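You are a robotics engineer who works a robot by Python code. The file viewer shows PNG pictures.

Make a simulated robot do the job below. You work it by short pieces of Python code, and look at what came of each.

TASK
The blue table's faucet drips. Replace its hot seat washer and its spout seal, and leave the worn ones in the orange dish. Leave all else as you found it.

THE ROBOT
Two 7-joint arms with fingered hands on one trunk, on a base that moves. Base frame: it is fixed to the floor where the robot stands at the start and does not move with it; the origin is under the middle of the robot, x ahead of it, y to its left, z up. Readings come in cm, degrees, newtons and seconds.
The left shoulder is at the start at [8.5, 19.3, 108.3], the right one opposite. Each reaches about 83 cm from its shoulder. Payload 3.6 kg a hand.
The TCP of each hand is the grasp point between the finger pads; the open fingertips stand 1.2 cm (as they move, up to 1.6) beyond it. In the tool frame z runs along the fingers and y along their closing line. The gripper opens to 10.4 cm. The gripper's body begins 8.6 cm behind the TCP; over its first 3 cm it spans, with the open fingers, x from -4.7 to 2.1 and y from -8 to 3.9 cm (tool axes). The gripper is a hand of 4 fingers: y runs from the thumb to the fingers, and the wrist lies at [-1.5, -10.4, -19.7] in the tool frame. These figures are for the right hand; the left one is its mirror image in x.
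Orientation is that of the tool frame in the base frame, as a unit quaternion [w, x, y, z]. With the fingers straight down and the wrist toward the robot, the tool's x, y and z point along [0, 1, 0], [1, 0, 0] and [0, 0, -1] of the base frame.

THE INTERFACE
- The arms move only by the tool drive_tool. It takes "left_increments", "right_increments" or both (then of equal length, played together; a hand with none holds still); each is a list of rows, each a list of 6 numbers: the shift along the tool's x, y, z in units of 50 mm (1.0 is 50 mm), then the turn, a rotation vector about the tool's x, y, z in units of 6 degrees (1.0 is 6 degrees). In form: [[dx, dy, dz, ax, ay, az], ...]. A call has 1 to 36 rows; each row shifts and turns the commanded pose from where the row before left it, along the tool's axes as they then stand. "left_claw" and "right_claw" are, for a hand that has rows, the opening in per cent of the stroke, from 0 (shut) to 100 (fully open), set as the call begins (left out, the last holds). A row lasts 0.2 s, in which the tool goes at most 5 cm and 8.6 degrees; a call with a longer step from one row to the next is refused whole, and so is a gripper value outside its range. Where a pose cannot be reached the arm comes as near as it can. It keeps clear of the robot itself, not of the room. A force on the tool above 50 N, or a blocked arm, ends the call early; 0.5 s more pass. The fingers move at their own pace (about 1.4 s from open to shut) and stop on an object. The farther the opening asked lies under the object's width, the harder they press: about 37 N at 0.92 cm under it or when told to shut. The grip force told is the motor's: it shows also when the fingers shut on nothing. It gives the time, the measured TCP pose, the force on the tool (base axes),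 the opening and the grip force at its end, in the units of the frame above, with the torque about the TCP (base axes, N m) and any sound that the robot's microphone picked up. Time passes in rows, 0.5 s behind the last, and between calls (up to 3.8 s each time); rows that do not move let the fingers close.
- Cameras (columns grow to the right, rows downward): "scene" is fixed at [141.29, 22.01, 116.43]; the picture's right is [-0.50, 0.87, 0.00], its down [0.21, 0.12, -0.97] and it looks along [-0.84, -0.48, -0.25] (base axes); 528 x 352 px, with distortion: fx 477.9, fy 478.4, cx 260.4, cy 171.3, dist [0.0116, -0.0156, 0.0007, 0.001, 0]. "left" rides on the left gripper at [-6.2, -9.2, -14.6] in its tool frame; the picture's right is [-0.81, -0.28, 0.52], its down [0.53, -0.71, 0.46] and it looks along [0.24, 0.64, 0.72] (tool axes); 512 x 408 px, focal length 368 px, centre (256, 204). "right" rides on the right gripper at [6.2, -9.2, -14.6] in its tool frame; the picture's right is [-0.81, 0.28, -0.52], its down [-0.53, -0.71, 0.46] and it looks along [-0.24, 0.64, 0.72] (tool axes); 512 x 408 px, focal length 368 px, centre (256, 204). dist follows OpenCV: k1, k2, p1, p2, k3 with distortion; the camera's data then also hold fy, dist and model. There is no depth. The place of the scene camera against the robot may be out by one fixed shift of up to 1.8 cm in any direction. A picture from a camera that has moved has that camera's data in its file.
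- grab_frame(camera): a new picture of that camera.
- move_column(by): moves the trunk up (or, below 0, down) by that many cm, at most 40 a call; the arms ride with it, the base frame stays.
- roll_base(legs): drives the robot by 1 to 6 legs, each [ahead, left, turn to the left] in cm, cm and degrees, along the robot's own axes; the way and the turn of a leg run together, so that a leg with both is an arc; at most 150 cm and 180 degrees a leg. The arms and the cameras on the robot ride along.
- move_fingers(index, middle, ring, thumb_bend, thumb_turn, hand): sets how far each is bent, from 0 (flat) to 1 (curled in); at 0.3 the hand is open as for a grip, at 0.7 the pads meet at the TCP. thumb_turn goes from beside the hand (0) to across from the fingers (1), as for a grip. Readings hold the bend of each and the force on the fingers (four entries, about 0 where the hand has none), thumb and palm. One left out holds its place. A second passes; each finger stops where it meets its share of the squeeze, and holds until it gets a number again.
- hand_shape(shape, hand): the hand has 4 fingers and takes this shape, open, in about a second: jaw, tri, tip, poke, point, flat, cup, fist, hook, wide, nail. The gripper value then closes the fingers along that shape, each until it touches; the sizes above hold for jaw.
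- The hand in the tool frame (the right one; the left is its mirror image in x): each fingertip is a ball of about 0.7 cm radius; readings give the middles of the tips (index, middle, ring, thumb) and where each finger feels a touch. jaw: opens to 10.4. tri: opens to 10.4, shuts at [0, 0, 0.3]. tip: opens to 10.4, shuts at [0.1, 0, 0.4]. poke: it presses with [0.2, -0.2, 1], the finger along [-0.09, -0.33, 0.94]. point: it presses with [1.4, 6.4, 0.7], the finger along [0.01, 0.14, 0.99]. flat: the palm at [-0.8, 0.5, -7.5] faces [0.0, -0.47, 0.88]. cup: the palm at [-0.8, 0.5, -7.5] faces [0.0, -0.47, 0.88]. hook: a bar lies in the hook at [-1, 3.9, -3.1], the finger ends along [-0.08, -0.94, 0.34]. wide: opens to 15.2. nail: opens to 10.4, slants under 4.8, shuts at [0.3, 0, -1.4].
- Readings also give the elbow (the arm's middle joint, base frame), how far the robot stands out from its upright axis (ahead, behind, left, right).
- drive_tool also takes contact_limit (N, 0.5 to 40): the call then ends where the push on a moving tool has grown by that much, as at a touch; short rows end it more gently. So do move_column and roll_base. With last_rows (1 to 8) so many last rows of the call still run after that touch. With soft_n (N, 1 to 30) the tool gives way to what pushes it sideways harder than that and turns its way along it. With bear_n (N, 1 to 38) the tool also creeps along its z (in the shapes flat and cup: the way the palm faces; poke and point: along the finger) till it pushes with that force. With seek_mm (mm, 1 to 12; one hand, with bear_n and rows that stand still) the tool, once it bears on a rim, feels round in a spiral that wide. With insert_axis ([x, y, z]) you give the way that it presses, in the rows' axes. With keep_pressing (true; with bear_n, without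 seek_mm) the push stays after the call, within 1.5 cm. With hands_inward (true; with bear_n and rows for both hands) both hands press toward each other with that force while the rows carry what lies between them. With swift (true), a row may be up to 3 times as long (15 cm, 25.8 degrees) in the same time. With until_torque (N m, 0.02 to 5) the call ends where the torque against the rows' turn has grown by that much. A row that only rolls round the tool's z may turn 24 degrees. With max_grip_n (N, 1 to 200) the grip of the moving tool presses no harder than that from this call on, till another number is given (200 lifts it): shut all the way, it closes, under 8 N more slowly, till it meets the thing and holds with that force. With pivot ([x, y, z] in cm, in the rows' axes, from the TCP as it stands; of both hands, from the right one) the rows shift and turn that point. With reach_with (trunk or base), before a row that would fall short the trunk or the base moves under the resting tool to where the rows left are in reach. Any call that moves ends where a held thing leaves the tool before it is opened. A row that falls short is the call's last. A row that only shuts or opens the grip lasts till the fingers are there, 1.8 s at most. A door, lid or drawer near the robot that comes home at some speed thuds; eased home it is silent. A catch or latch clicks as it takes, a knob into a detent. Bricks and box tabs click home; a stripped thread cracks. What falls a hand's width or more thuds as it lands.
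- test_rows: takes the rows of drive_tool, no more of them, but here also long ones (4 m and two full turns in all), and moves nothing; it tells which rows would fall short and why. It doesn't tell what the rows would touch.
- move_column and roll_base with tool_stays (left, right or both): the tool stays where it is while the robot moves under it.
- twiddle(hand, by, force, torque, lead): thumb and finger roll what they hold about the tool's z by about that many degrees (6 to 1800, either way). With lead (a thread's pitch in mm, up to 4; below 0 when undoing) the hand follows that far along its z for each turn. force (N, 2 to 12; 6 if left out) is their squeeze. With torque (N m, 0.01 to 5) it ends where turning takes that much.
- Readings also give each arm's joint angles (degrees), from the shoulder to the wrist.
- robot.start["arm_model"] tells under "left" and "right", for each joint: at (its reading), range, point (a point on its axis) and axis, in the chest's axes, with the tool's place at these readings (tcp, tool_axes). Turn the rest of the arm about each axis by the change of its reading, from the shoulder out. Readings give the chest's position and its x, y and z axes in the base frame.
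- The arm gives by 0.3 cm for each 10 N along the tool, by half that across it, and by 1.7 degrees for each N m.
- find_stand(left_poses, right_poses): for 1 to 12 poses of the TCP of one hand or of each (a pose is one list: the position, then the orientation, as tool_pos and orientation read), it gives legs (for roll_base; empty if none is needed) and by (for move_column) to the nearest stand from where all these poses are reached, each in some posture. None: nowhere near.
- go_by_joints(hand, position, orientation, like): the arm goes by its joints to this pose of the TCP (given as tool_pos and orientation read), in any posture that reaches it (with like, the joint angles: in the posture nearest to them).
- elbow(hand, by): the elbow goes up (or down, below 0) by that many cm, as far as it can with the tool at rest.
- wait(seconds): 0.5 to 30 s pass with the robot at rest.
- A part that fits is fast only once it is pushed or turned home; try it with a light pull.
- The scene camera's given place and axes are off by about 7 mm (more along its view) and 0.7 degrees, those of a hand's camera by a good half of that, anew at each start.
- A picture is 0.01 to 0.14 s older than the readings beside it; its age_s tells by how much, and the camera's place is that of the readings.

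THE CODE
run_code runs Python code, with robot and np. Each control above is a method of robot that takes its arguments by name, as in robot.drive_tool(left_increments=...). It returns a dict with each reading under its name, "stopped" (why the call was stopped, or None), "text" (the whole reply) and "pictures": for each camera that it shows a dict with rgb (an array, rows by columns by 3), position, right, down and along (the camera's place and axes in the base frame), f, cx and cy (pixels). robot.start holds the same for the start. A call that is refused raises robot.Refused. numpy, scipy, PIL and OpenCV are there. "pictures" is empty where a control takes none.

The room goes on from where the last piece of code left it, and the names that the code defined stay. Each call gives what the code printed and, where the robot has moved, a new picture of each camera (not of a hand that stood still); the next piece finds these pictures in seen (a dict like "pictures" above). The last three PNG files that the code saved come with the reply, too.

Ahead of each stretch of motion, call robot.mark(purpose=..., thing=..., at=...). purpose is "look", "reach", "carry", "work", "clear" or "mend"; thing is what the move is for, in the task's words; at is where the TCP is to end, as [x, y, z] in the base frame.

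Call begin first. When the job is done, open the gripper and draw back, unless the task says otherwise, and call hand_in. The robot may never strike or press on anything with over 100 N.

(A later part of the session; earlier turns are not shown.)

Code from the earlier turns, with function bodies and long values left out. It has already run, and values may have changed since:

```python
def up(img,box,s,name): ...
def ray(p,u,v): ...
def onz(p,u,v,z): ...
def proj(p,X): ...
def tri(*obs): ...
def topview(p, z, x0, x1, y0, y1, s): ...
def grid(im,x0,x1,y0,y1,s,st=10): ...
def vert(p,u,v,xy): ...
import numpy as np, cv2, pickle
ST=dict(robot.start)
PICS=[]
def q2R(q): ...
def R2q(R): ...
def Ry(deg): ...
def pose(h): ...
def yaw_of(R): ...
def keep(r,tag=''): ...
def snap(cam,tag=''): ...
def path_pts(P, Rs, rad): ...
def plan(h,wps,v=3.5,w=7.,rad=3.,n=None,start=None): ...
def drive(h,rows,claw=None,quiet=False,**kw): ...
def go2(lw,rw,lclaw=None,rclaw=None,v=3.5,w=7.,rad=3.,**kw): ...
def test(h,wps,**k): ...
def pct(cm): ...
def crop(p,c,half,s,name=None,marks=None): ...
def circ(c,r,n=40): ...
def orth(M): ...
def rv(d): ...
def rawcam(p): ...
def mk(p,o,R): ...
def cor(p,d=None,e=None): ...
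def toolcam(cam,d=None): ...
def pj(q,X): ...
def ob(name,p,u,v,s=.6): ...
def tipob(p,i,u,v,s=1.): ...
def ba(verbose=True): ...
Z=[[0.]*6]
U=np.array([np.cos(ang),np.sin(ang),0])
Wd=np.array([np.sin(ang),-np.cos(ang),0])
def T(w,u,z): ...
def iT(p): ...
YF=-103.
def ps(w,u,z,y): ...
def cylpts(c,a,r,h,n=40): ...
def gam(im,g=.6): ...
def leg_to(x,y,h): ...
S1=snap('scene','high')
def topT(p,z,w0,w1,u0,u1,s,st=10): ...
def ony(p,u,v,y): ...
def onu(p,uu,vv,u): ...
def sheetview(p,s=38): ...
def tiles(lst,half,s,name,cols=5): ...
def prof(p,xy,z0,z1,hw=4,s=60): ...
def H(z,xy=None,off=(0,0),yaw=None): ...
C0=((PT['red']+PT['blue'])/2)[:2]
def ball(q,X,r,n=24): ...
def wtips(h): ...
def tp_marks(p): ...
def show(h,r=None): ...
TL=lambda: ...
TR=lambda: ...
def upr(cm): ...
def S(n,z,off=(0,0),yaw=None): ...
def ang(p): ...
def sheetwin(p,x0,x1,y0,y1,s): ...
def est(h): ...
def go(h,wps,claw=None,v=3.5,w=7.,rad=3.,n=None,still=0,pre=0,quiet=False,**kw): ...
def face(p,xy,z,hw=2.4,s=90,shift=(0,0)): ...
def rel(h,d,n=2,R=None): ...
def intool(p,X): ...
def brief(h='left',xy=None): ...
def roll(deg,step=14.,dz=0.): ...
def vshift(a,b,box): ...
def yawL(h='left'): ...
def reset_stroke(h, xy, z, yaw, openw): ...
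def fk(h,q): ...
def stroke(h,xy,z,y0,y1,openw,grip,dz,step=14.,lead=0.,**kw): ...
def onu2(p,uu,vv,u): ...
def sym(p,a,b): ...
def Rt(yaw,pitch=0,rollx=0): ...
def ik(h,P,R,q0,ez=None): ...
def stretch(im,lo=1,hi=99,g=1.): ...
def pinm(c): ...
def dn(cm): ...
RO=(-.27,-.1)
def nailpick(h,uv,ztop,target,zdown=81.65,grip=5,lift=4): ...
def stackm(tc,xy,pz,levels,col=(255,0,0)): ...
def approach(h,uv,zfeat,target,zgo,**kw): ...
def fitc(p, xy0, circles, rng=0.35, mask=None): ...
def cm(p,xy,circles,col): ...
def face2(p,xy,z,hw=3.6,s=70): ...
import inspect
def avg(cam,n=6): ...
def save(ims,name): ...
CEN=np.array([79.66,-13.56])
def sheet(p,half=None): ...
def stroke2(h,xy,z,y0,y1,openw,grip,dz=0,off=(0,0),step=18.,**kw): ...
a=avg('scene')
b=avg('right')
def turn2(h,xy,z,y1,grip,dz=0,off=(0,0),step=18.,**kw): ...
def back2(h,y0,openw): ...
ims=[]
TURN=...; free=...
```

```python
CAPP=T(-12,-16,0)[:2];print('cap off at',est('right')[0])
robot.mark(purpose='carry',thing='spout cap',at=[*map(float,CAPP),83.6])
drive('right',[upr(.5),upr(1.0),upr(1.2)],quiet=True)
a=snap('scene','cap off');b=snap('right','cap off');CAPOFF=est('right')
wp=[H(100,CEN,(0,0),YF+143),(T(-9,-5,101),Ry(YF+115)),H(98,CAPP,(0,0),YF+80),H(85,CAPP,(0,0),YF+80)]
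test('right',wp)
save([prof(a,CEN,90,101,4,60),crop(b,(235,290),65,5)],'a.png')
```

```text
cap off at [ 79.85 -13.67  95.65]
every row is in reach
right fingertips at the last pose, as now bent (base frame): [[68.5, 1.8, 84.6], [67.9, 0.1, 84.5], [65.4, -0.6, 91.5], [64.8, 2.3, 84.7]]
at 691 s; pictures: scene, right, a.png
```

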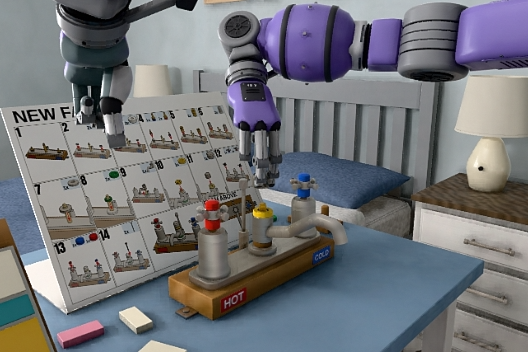

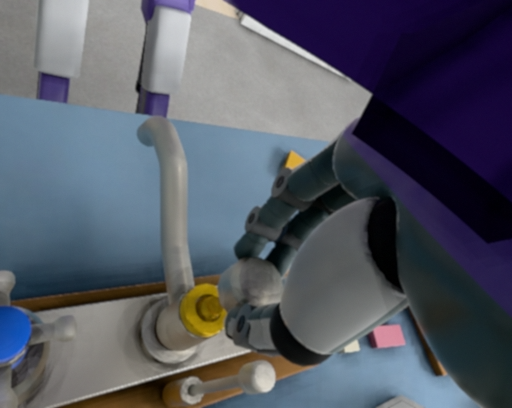

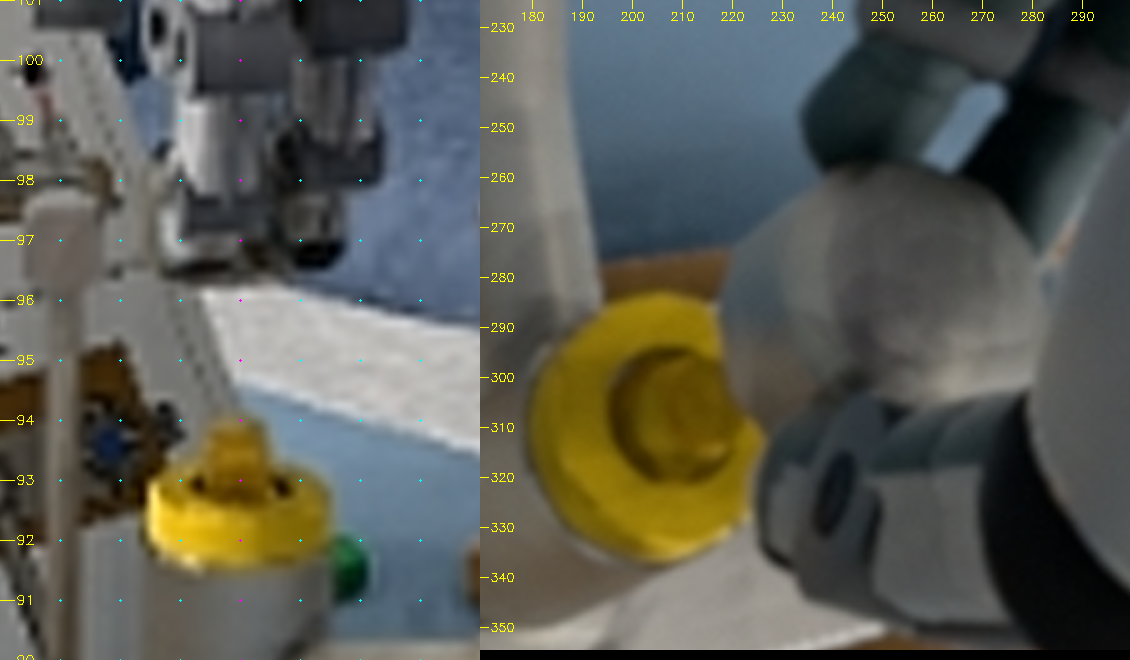

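```python
go('right',wp,rad=4)
drive('right',[dn(.3)]*3+[dn(.15)]*6,contact_limit=2.5,quiet=True);brief('right',CAPP)
b1=snap('right','cap down');CAPZ=pose('right')[0][2]
save([crop(b1,(245,280),60,5)],'a.png')
```

```text
[right] t=694.2 pos [66.82  1.59 85.09] T [-11.91 -15.94  85.09] yaw 80.3 tilt [0.1 0.5] F [-0.5, 0.2, -0.3] Tq [-0.01, -0.02, 0.01] gap 2.04 grip 7.8
    tips [[0.76, 1.46, 0.38], [-0.73, 1.57, 0.41], [-2.49, -0.53, -6.53], [0.03, -2.25, 0.22]] ff [5.0, 6.8, 0.0, 0.1, 9.2, 0.1] q [77.8, 69.7, -73.6, 100.1, 108.9, -53.3, -64.1]
     right_touch: [[0.52, 1.01, 0.25], [-0.73, 1.2, 0.45], -, [0.08, -1.66, 0.25]]
yaw 80.3 z 83.41 axis@tool [ 0.08 -0.09] Ftool [ 0.01  1.3  -0.9 ] Tz 0.00 about axis 0.00 tips [[0.76, 1.46, 0.38], [-0.73, 1.57, 0.41], [0.03, -2.25, 0.22]] ff [4.8, 6.9, 0.0, 0.1, 9.2] g 8.9 stopped in row 9 (right hand): the force on the tool changed by as much as was asked; the commanded pose now lies on the row's line, as far along as the tool got []
at 697 s; pictures: scene, right, a.png
```

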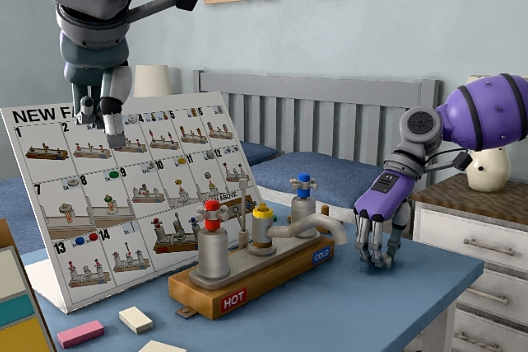

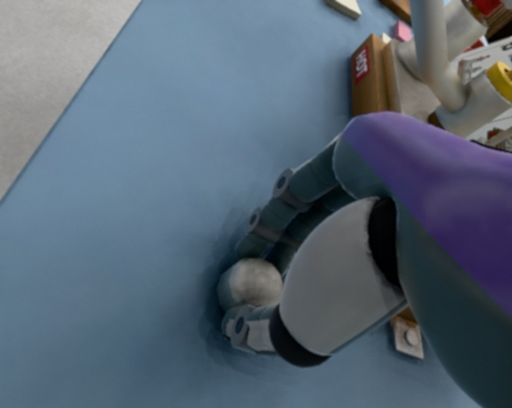

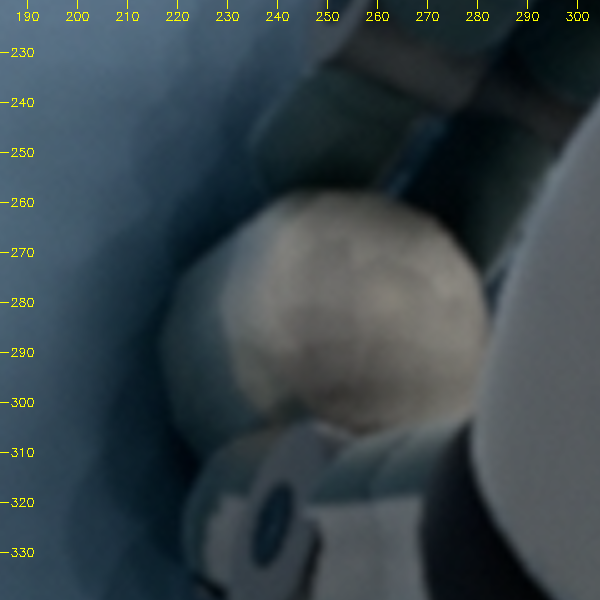

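```python
robot.mark(purpose='clear',thing='spout cap',at=[float(x) for x in T(-10,-24,101)])
drive('right',Z*2+[upr(.6),upr(1.4),upr(2)],claw=pct(4.2),quiet=True)
b=snap('right','cap parked');p,R=est('right');cc=[(p[2]-83.9,1.3,0,360),(p[2]-82.1,1.42,100,240)];c=fitc(b,(0,-.2),cc,rng=.5);CAPP=(p+R@np.array([*c,0]))[:2];print('cap',c,CAPP)
YR=YF+50
robot.mark(purpose='reach',thing='yellow ring',at=[*map(float,CEN),97])
lw=[(T(0,9,104),Ry(YF+20)),H(102,CEN,RO,YR),H(96.5,CEN,RO,YR)]
test('left',lw+[H(91.5,CEN,RO,YR)])
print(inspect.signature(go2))
def sideview(p,u,w0,w1,z0,z1,s):
    q=cor(p);Hh=int((z1-z0)*s);W=int((w1-w0)*s);zs=z1-(np.arange(Hh)+.5)/s;ws=w1-(np.arange(W)+.5)/s
    X=np.array([*C0,0])+u*U+np.repeat(zs,W)[:,None]*[0,0,1]+np.tile(ws,Hh)[:,None]*Wd
    m=proj(q,X).reshape(Hh,W,2).astype(np.float32);im=cv2.remap(p['rgb'],m[...,0],m[...,1],cv2.INTER_CUBIC)
    for z in range(int(np.ceil(z0)),int(z1)+1):
        cv2.putText(im,str(z),(2,int((z1-z)*s)+4),0,.45,(255,255,0),1)
        for w in range(int(np.ceil(w0)),int(w1)+1): cv2.circle(im,(int((w1-w)*s),int((z1-z)*s)),1,(0,255,255),-1)
    for w in range(int(np.ceil(w0)),int(w1)+1): cv2.putText(im,str(w),(int((w1-w)*s)-8,12),0,.45,(255,255,0),1)
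    return im
save([sideview(S1,0,-17,6,84,99,55)],'a.png');save([crop(b,(215,300),60,5,marks=cm(b,c,cc,(0,255,0)))],'b.png')
```

```text
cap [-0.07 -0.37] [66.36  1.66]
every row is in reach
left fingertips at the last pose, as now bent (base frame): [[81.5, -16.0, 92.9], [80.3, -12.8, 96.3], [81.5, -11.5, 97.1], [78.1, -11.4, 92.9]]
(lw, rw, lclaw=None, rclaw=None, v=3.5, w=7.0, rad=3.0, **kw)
at 699 s; pictures: scene, right, a.png, b.png
```

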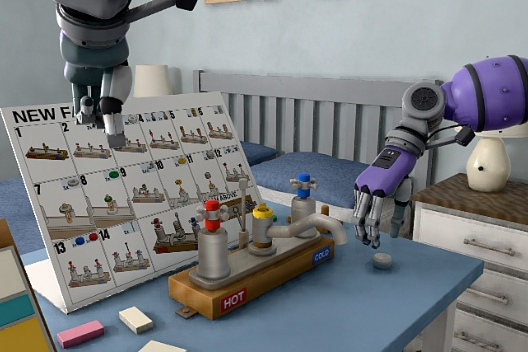

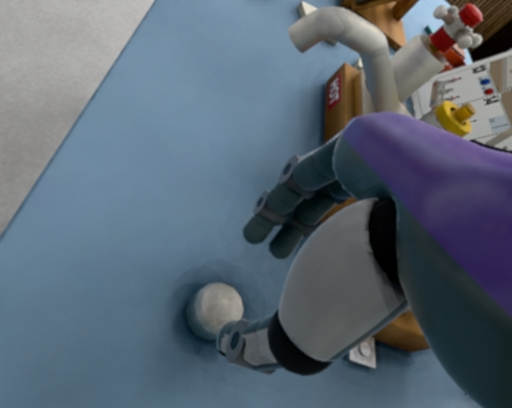

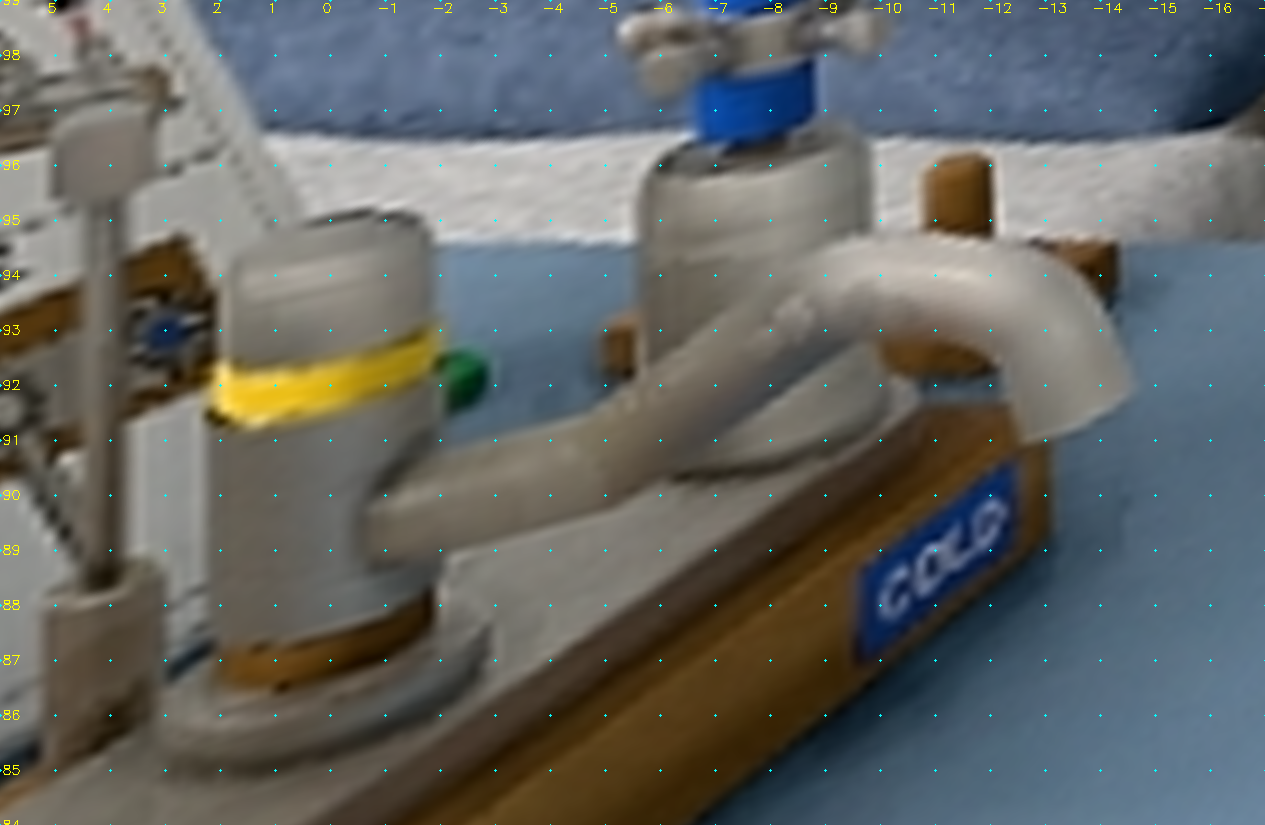

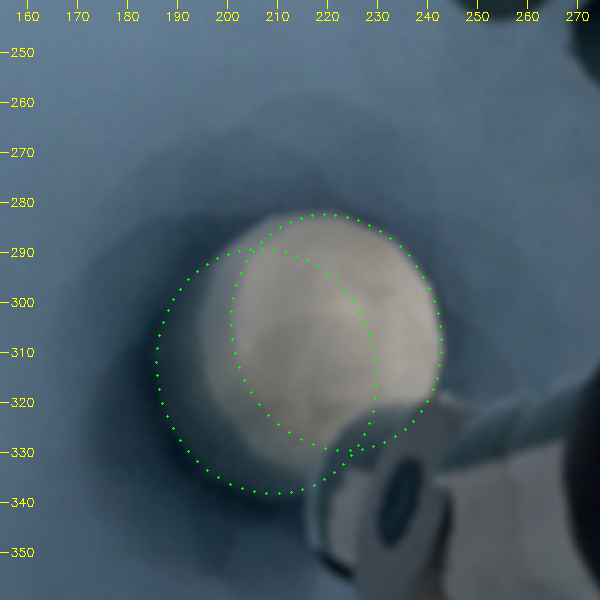

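```python
rw=[(T(-12,-18,96),Ry(YF+70)),(T(-8,-27,102),Ry(YF+20))]
go2(lw,rw,lclaw=pct(4.1),rad=4)
a=avg('scene');b=avg('left');p,R=est('left');print(p,ST['left_elbow'])
cc=[(p[2]-93.0,1.5,0,360),(p[2]-92.25,1.52,-50,80)]
c=fitc(b,RO,cc,rng=.6);print('ring in tool',c,p+R@np.array([*c,0]))
save([prof(a,CEN,89,101,7,50),crop(b,(275,290),60,5,marks=cm(b,c,cc,(0,0,255)))],'a.png')
```

```text
[left] t=702.3 pos [ 79.86 -13.57  96.44] T [-0.07  0.18 96.44] yaw 50.1 tilt [ 0.2 -0.2] F [0.6, -0.2, -0.5] Tq [0.0, 0.0, 0.01] gap 4.15 grip 0.2
    tips [[-0.21, 2.78, -1.36], [0.81, -0.35, -4.85], [2.56, -0.69, -5.57], [-0.12, -2.91, -1.51]] ff [0.0, 0.1, 0.1, 0.0, 0.0, 0.0] q [114.7, -11.2, -98.1, 63.0, 61.7, -103.0, 121.3]
[right] t=702.3 pos [ 55.12   0.23 102.1 ] T [ -7.95 -27.03 102.1 ] yaw 19.9 tilt [0.2 0.1] F [-0.4, 0.3, -0.3] Tq [0.02, 0.0, 0.01] gap 4.18 grip 0.0
    tips [[0.79, 2.74, 0.38], [-0.88, 2.9, 0.37], [-2.49, -0.74, -5.51], [0.05, -2.93, 0.33]] ff [0.1, 0.0, 0.0, 0.1, 0.0, 0.0] q [92.4, 89.0, -63.9, 113.4, 87.2, -56.3, 6.6]
[ 79.81 -13.61  96.34] [103.08, 0.6, 119.63]
ring in tool [-0.02 -0.27] [ 79.63 -13.4   96.34]
at 702 s; pictures: scene, right, left, a.png
```

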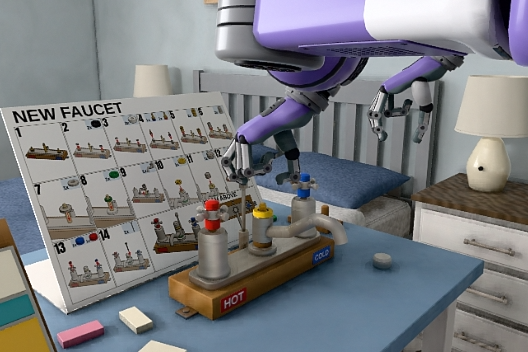

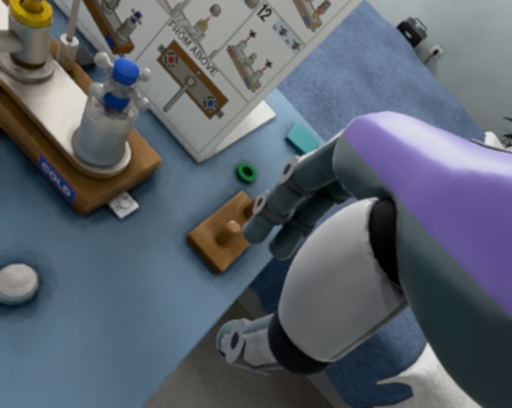

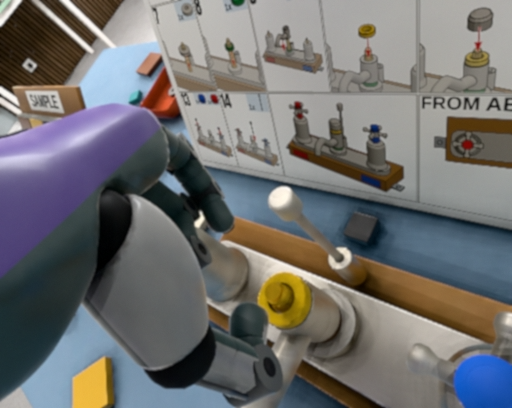

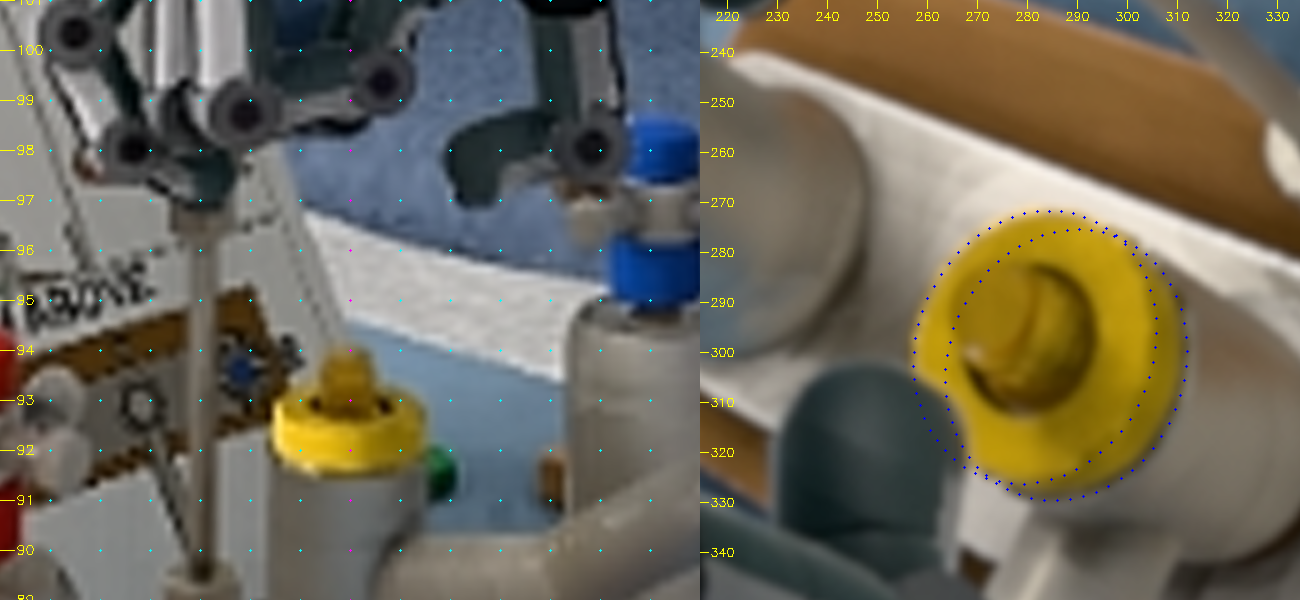

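```python
robot.mark(purpose='reach',thing='yellow ring',at=[*map(float,CEN),91.5])
dx,dy=c[0]-RO[0],c[1]-RO[1];dz=(p[2]+pose('left')[0][2])/2-91.55
drive('left',[[float(dx/5),float(dy/5),float(dz*.2/5),0,0,0],dn(dz*.35),dn(dz*.3),dn(dz*.15)],contact_limit=3,quiet=True);brief('left',CEN)
a=snap('scene','at yellow');b0=snap('left','at yellow')
save([prof(a,CEN,89,97,6,60),crop(b0,(245,270),60,4)],'a.png')
```

```text
yaw 50.1 z 91.61 axis@tool [-0.42  0.04] Ftool [-0.74  0.82  0.3 ] Tz 0.01 about axis 0.01 tips [[-0.21, 2.78, -1.36], [-0.12, -2.91, -1.51]] ff [0.0, 0.1, 0.0, 0.0, 0.0] g 0.0  []
at 705 s; pictures: scene, left, a.png
```

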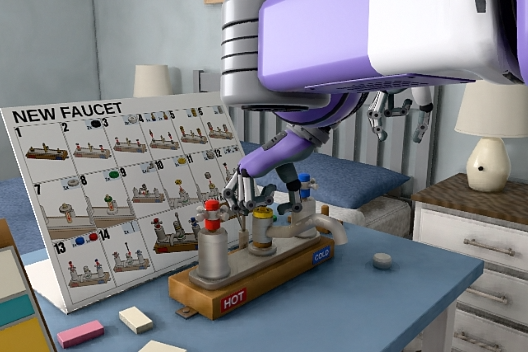

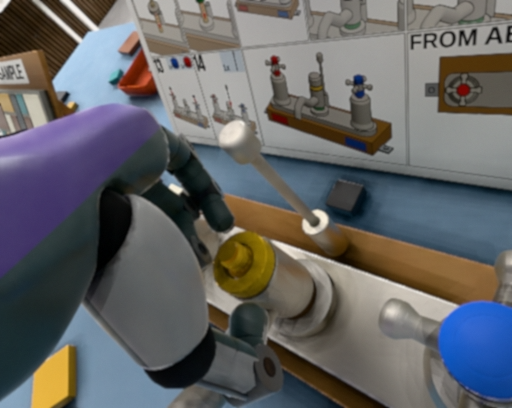

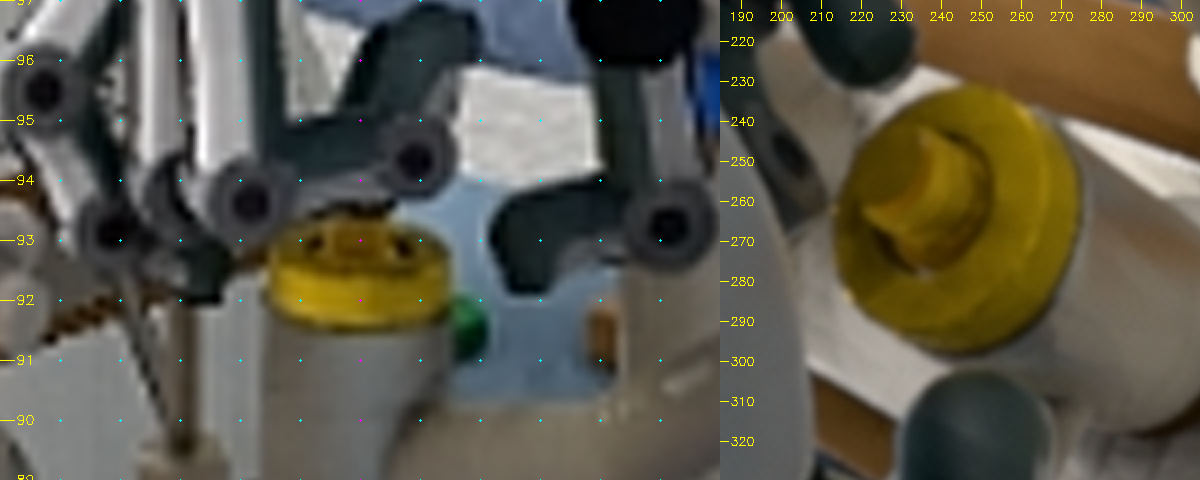

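```python
p,R=est('left');cc=[(p[2]-92.97,1.5,0,360),(p[2]-92.2,1.52,-50,80)];c=fitc(b0,RO,cc,rng=.5);print(p,c)
dx,dy=np.clip(c-np.array(RO),-.25,.25)
drive('left',[[float(dx/5),float(dy/5),.2/5,0,0,0]]+Z*4,claw=0,max_grip_n=6,quiet=True);brief('left',CEN);print(ST.get('left_touch'))
YRZ=est('left')[0];print('ring grip',YRZ)
b1=snap('left','yellow gripped');a1=snap('scene','yellow gripped')
robot.mark(purpose='carry',thing='yellow ring',at=[float(x) for x in T(-12,13,81.3)])
drive('left',[upr(.4),upr(.7),upr(.8),upr(.8)],contact_limit=4,quiet=True);brief('left',CEN)
a=snap('scene','yellow lifted');b=snap('left','yellow lifted')
save([prof(a1,CEN,90,98,4,55),prof(a,CEN,90,98,4,55),crop(b1,(245,270),55,4),crop(b,(255,280),55,4)],'a.png')
```

```text
[ 80.   -13.31  91.6 ] [-0.47  0.05]
yaw 50.1 z 91.50 axis@tool [-0.29 -0.25] Ftool [-0.52  2.51 -2.88] Tz 0.02 about axis 0.01 tips [[-0.23, 1.87, -1.29], [-0.19, -2.05, -1.5]] ff [7.7, 0.0, 0.1, 0.0, 6.8] g 6.2  []
[[-0.03, 1.37, -1.1], None, None, [-0.11, -1.45, -1.36]]
ring grip [ 79.99 -13.54  91.48]
yaw 50.1 z 94.13 axis@tool [-0.51 -0.06] Ftool [-0.26  0.67  0.9 ] Tz 0.02 about axis 0.02 tips [[-0.23, 1.87, -1.29], [-0.19, -2.05, -1.5]] ff [6.4, 0.0, 0.1, 0.1, 6.3] g 6.1  []
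at 708 s; pictures: scene, left, a.png
```

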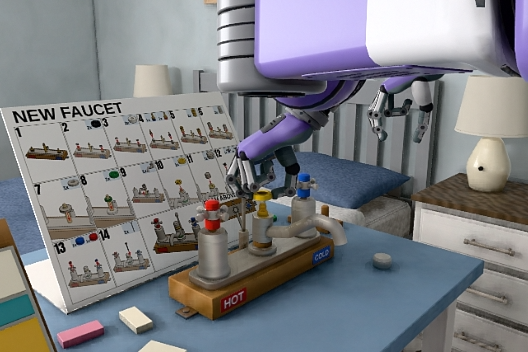

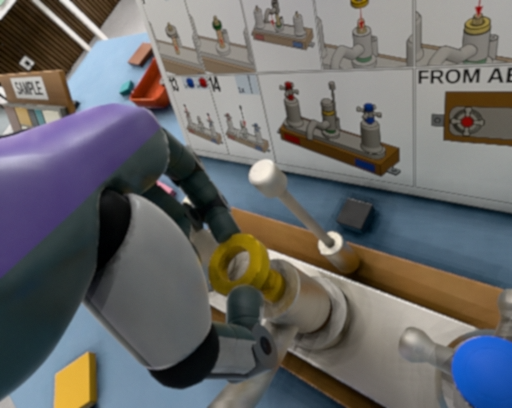

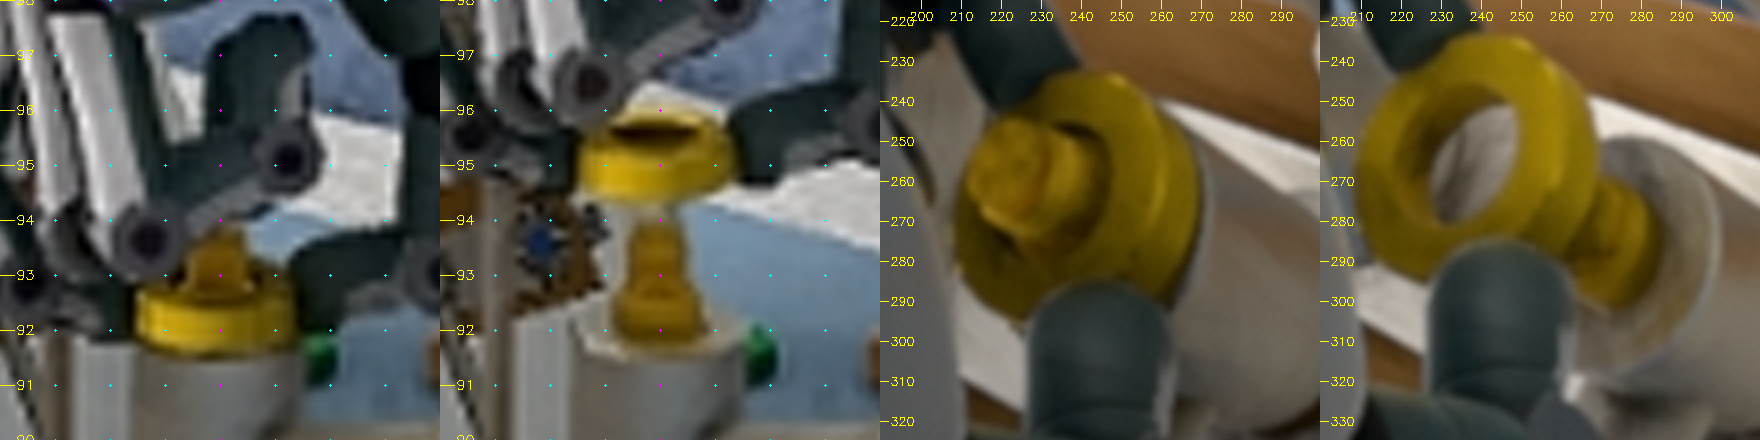

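```python
YP=T(-14,13,0)[:2];YPY=YF-10
go('left',[H(99,CEN,RO,YR),(T(-10,8,99),Ry(YF+20)),H(94,YP,RO,YPY),H(82.8,YP,RO,YPY)],rad=3.5)
drive('left',[dn(.3)]*3+[dn(.15)]*6,contact_limit=2.5,quiet=True);brief('left',YP)
b1=snap('left','yellow down')
if ST['stopped'] or ST['left_contact_force'][2]>1.2:
    robot.mark(purpose='clear',thing='yellow ring',at=[*map(float,YP),87])
    drive('left',Z*2+[upr(.6),upr(1.4),upr(2.2)],claw=pct(4.1),quiet=True)
b=snap('left','yellow parked');p,R=est('left');cc=[(p[2]-82.85,1.5,0,360),(p[2]-82.85,.83,0,360)];c=fitc(b,RO,cc,rng=.5);YP=(p+R@np.array([*c,0]))[:2];print(c,YP)
save([crop(b1,(245,270),55,5),crop(b,(280,290),55,5,marks=cm(b,c,cc,(0,0,255)))],'a.png')
```

```text
[left] t=711.7 pos [95.58 -3.21 82.7 ] T [-13.7   13.16  82.7 ] yaw -10.0 tilt [0.1 0.3] F [-0.6, -0.3, -0.2] Tq [0.0, 0.01, -0.02] gap 2.33 grip 5.8
    tips [[-0.21, 1.87, -1.37], [0.73, -0.21, -5.93], [2.57, -0.42, -6.64], [0.0, -2.13, -1.53]] ff [7.3, 0.0, 0.0, 0.0, 7.2, 0.1] q [103.1, 33.5, -114.5, 124.6, 24.2, -73.2, 98.9]
     left_touch: [[-0.18, 1.45, -1.5], -, -, [-0.16, -1.53, -1.46]]
yaw -9.8 z 81.30 axis@tool [-0.3  -0.25] Ftool [0.31 1.5  0.39] Tz 0.02 about axis 0.02 tips [[-0.21, 1.87, -1.37], [-0.11, -2.13, -1.4]] ff [7.2, 0.1, 0.0, 0.0, 7.7] g 6.4 stopped in row 9 (left hand): the force on the tool changed by as much as was asked; the commanded pose now lies on the row's line, as far along as the tool got []
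[-0.22  0.03] [95.35 -3.08]
at 716 s; pictures: scene, left, a.png
```

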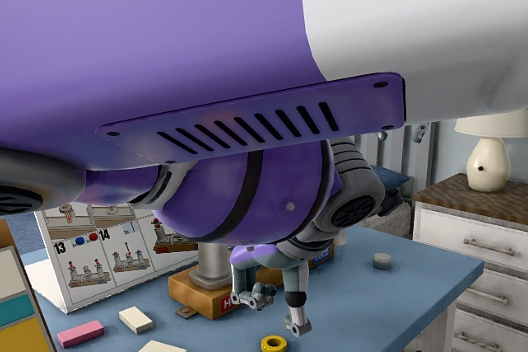

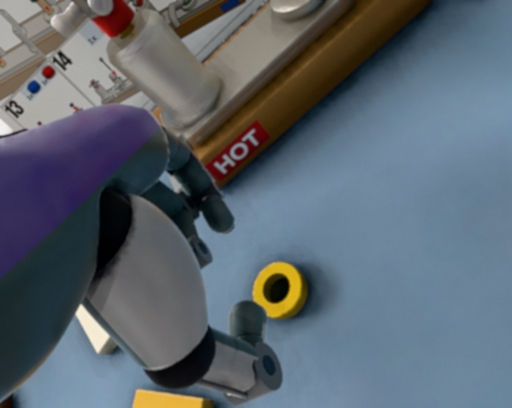

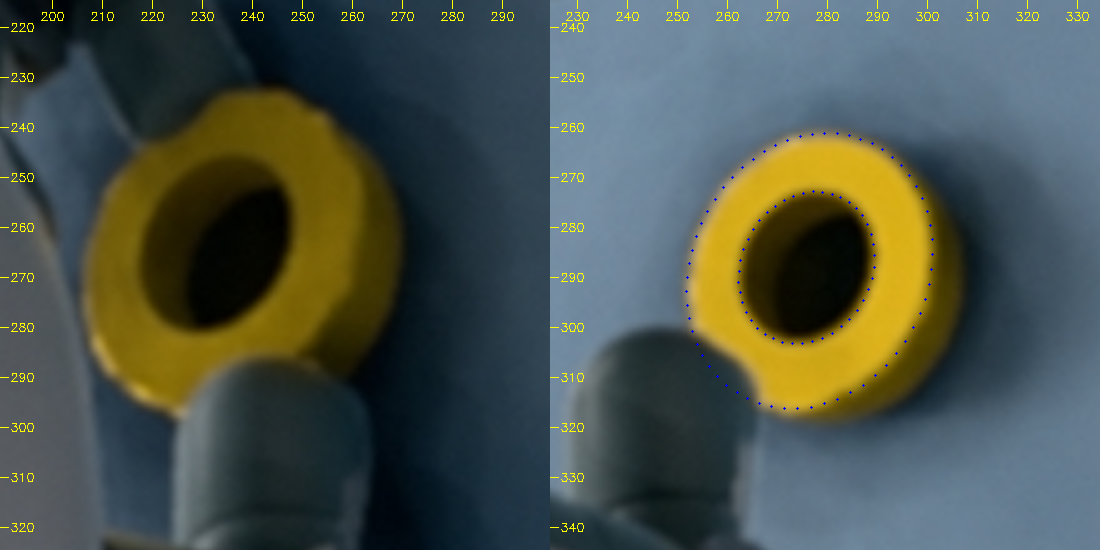

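```python
robot.mark(purpose='reach',thing='spout',at=[float(x) for x in T(-4.2,0,90.8)])
keep(robot.hand_shape(shape='tri',hand='left'))
wp=[H(96,YP,RO,YF-20),(T(-8,5,99.5),Ry(YF-65)),(T(-4.3,-.2,99.5),Ry(YF-87)),(T(-4.3,-.2,96),Ry(YF-87))]
test('left',wp+[(T(-4.3,-.2,90.8),Ry(YF-87))])
go('left',wp,claw=pct(3.6),rad=3,still=1)
a=avg('scene');b=avg('left');c_=avg('right');p,R=est('left');print(p,ST['left_elbow'])
save([topT(cor(b),90.5,-16,4,-6,6,40,2),topT(cor(b),93.7,-16,4,-6,6,40,2)],'a.png')
save([crop(S1,(300,225),55,5),crop(a,(300,225),55,5)],'b.png')
```

```text
every row is in reach
left fingertips at the last pose, as now bent (base frame): [[75.2, -7.7, 90.5], [74.9, -9.4, 90.5], [80.8, -12.0, 96.5], [86.2, -10.5, 90.7]]
[left] t=721.4 pos [80.51 -9.26 96.35] T [-4.42 -0.16 96.35] yaw 273.0 tilt [0.  0.2] F [0.0, 0.3, -1.1] Tq [-0.01, 0.03, 0.0] gap 3.62 grip 0.1
    tips [[-0.88, 2.49, 0.4], [0.86, 2.55, 0.39], [2.48, -0.71, -5.5], [-0.03, -2.64, 0.25]] ff [0.0, 0.1, 0.1, 0.0, 0.0, 0.1] q [114.5, 17.0, -96.3, 81.7, 108.4, -50.1, -30.9]
[80.62 -9.27 96.27] [117.69, -3.12, 119.12]
at 721 s; pictures: scene, left, a.png, b.png
```

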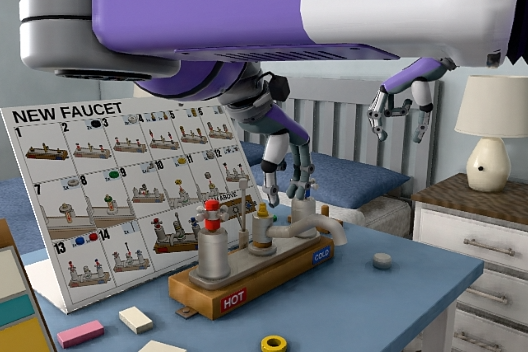

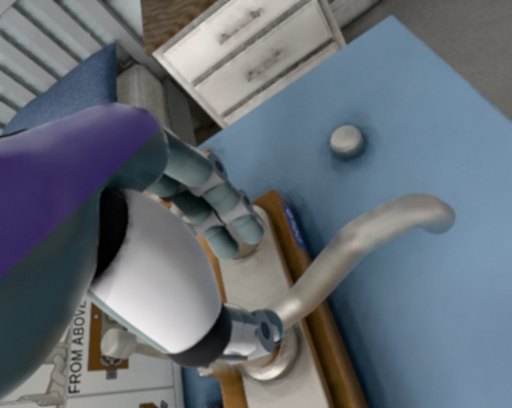

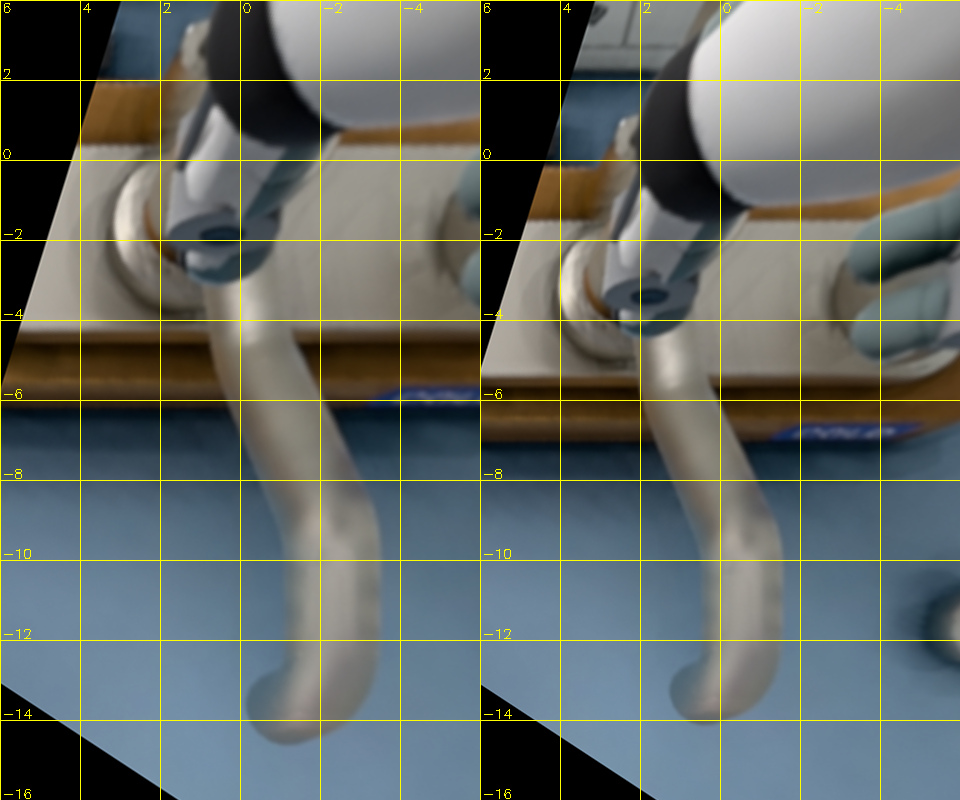

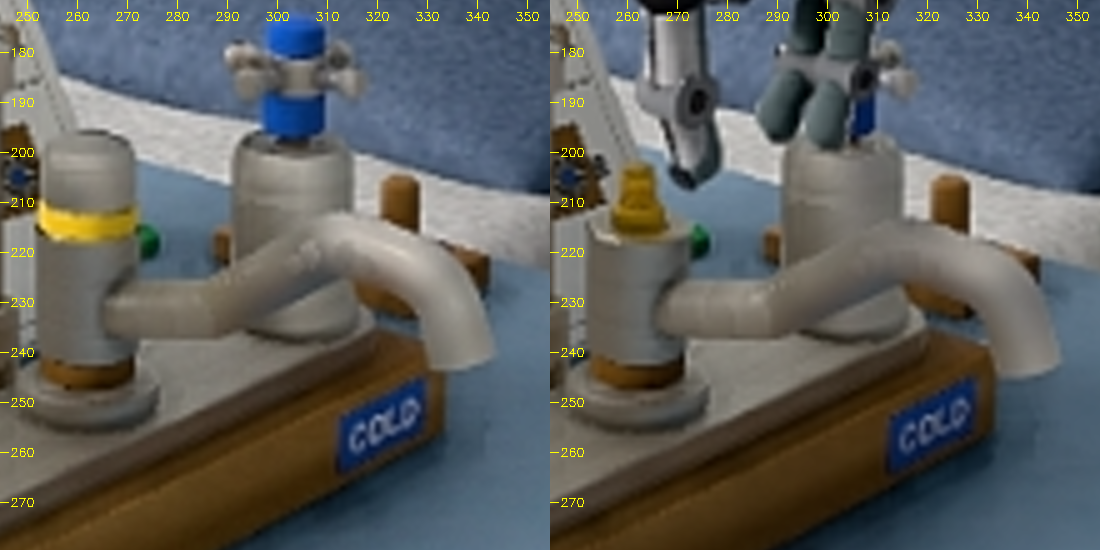

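```python
p,R=est('left');e=R.T@(T(-4.3,-.15,90.75)-p)
drive('left',[[float(e[0]/5),float(e[1]/5),float(e[2]*.2/5),0,0,0],dn(e[2]*.35),dn(e[2]*.3),dn(e[2]*.15)],contact_limit=4,quiet=True);brief('left',CEN)
drive('left',Z*5,claw=0,max_grip_n=22,quiet=True);brief('left',CEN);print(ST.get('left_touch'),ST.get('left_mean force'),ST['left_ft_torque'])
SP0=est('left');a0=avg('scene');print(SP0[0],iT(SP0[0]))
robot.mark(purpose='carry',thing='spout (lift off the post)',at=[float(x) for x in T(-4.3,-.2,99)])
drive('left',[upr(.2),upr(.35),upr(.35),upr(.2)]+Z*3,contact_limit=8,quiet=True);brief('left',CEN);print(ST.get('left_mean force'),ST['left_ft_torque'])
a=avg('scene')
save([sideview(a0,0,-16,4,85,98,36),sideview(a,0,-16,4,85,98,36)],'a.png')
```

```text
yaw 273.0 z 90.66 axis@tool [4.12 0.08] Ftool [ 0.18 -0.13  0.7 ] Tz -0.01 about axis -0.02 tips [[-0.88, 2.49, 0.4], [0.86, 2.55, 0.39], [-0.03, -2.64, 0.25]] ff [0.0, 0.0, 0.0, 0.1, 0.0] g 0.1  []
yaw 272.9 z 90.49 axis@tool [ 4.37 -0.01] Ftool [-2.02  0.67 -0.29] Tz -0.03 about axis -0.00 tips [[-0.65, 0.94, 0.37], [1.01, 1.31, 0.37], [-0.02, -1.44, 0.19]] ff [11.1, 10.2, 0.0, 0.0, 20.0] g 21.8  []
[[-0.55, 0.76, 0.14], [1.01, 0.8, 0.32], None, [0.13, -0.91, 0.16]] [-0.28, 0.87, -0.04] [0.01, 0.01, -0.03]
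[80.55 -9.33 90.48] [-4.36 -0.11 90.48]
yaw 272.9 z 91.55 axis@tool [4.28 0.01] Ftool [-4.54 -0.51  3.82] Tz -0.02 about axis -0.04 tips [[-0.74, 0.89, 0.56], [1.01, 1.31, 0.37], [-0.02, -1.44, 0.19]] ff [11.2, 10.2, 0.0, 0.0, 19.9] g 21.9  []
[0.07, 4.44, -3.76] [0.0, 0.02, -0.02]
at 728 s; pictures: scene, left, a.png
```

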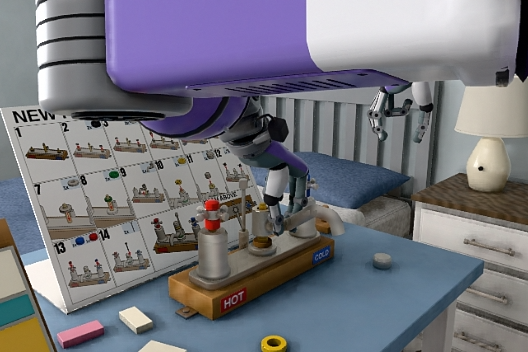

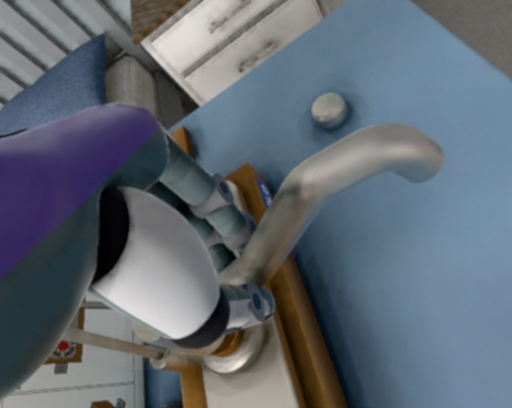

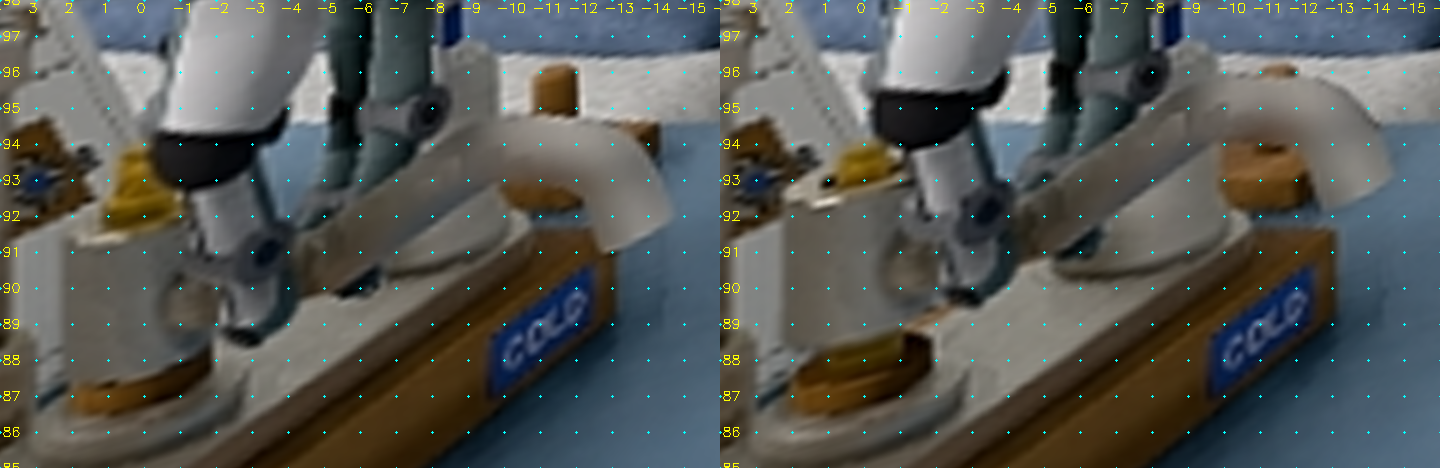

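```python
drive('left',[[-.18/5,0,-.3/5,0,0,0],upr(.6),upr(.7),upr(.6),upr(.3)]+Z*2,contact_limit=8,quiet=True);brief('left',CEN);print(ST.get('left_mean force'),ST['left_ft_torque'])
SP1=est('left');a1=avg('scene');print(iT(SP1[0]))
if not ST['stopped'] and abs(ST['left_contact_force'][2])<6:
    drive('left',[upr(.4),upr(.8),upr(1),upr(1),upr(.7),upr(.4)]+Z*3,contact_limit=8,quiet=True);brief('left',CEN);print(ST.get('left_mean force'),ST['left_ft_torque'])
SP2=est('left');a2=avg('scene');b2=avg('left');c2=avg('right');print(iT(SP2[0]))
SPA=(a2,b2,c2)
save([prof(a1,CEN,85,102,4,45),prof(a2,CEN,85,102,4,45),sideview(a2,0,-16,4,85,104,36)],'a.png')
```

```text
yaw 273.0 z 94.44 axis@tool [4.37 0.12] Ftool [-0.96  0.26  2.9 ] Tz 0.00 about axis 0.01 tips [[-0.65, 0.92, 0.42], [1.01, 1.27, 0.47], [0.16, -1.43, 0.26]] ff [10.8, 9.8, 0.0, 0.0, 19.8] g 22.0  []
[-0.47, 0.5, -2.27] [-0.04, 0.03, 0.0]
[-4.43 -0.2  94.45]
yaw 273.0 z 98.62 axis@tool [4.36 0.01] Ftool [-0.69  0.11  2.7 ] Tz 0.00 about axis 0.01 tips [[-0.62, 0.78, 0.39], [1.03, 1.2, 0.28], [0.11, -1.46, 0.32]] ff [10.1, 9.3, 0.1, 0.1, 18.4] g 22.0  []
[-0.25, 0.26, -2.12] [-0.01, -0.02, 0.0]
[-4.43 -0.16 98.61]
at 732 s; pictures: scene, left, a.png
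```

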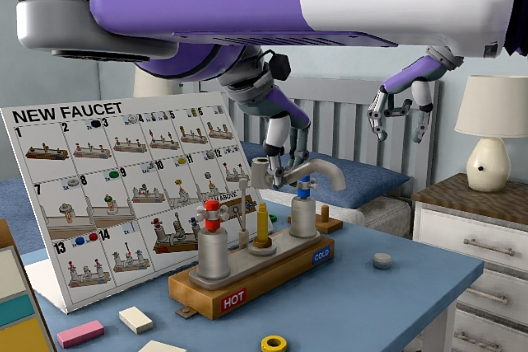

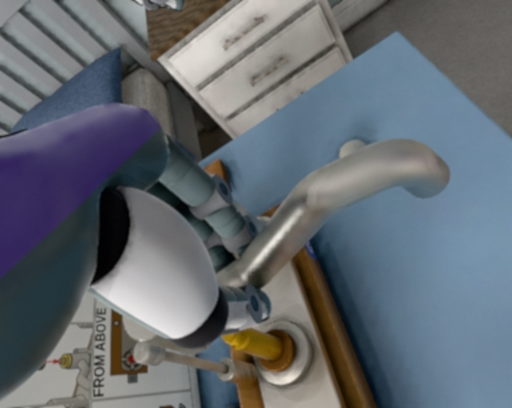

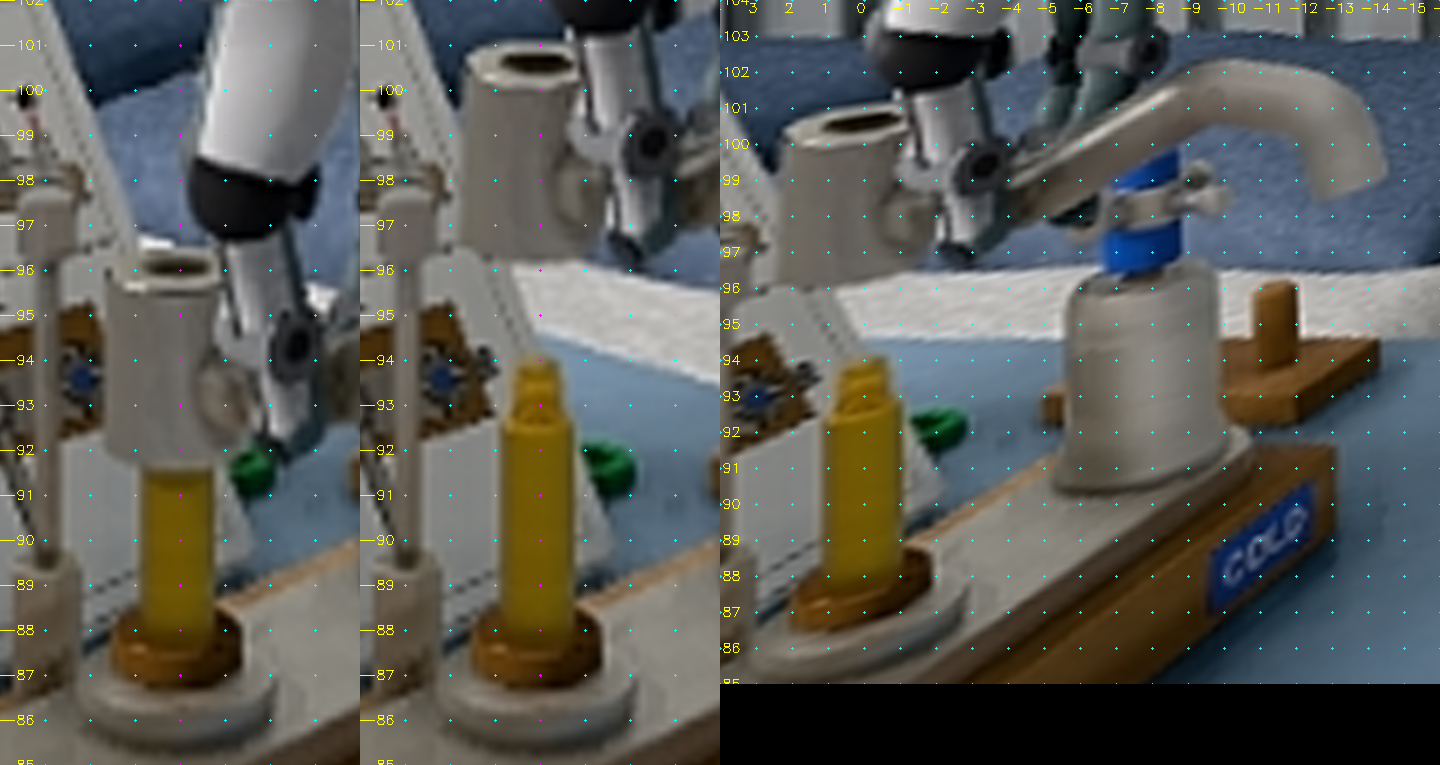

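```python
LEAN=25.;PP=np.array([.24,-.1,-1.4])
def NL(xy,zb,yaw,pp=None):
    R=Ry(YF+yaw)@rv([0,LEAN,0]);return (np.array([xy[0],xy[1],zb])-R@(PP if pp is None else np.array(pp)),R)
print(NL(CEN,88,-47)[1].T@[0,0,1])
robot.mark(purpose='carry',thing='spout (hold it aside)',at=[float(x) for x in T(-5,25,105)])
lw=[(T(-4.5,0,103),Ry(YF-87)),(T(-5,25,105),Ry(YF-87))]
test('left',lw)
go('left',lw,claw=0,max_grip_n=30,rad=3,v=3.)
b3=avg('left')
save([b2['rgb'],b3['rgb']],'a.png')
test('right',[NL(T(-4,-14,0),104,-10),NL(CEN,102,-47),NL(CEN,88,-47)])
```

```text
[ 0.42  0.   -0.91]
every row is in reach
left fingertips at the last pose, as now bent (base frame): [[104.5, -13.7, 104.6], [103.8, -15.2, 104.7], [105.2, -17.0, 111.6], [106.5, -14.9, 104.7]]
[left] t=734.9 pos [105.29 -14.57 104.93] T [ -4.82  25.18 104.93] yaw 272.6 tilt [0.2 0.3] F [0.0, 0.3, -2.7] Tq [-0.01, 0.0, 0.01] gap 0.16 grip 30.8
    tips [[-0.8, 0.23, 0.31], [0.9, 0.22, 0.16], [2.43, -0.47, -6.62], [0.16, -0.22, -0.1]] ff [13.2, 0.0, 0.4, 0.0, 7.9, 0.0] q [118.8, 51.5, -87.6, 90.4, 121.2, -71.8, -52.8]
     left_touch: [[-0.73, 0.95, -1.87], -, [3.34, 0.57, -4.01], [-0.08, -0.69, -2.1]]
every row is in reach
right fingertips at the last pose, as now bent (base frame): [[77.9, -16.1, 86.8], [77.1, -14.9, 86.0], [78.2, -9.6, 90.7], [82.5, -12.6, 86.5]]
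at 735 s; pictures: scene, left, a.png
```

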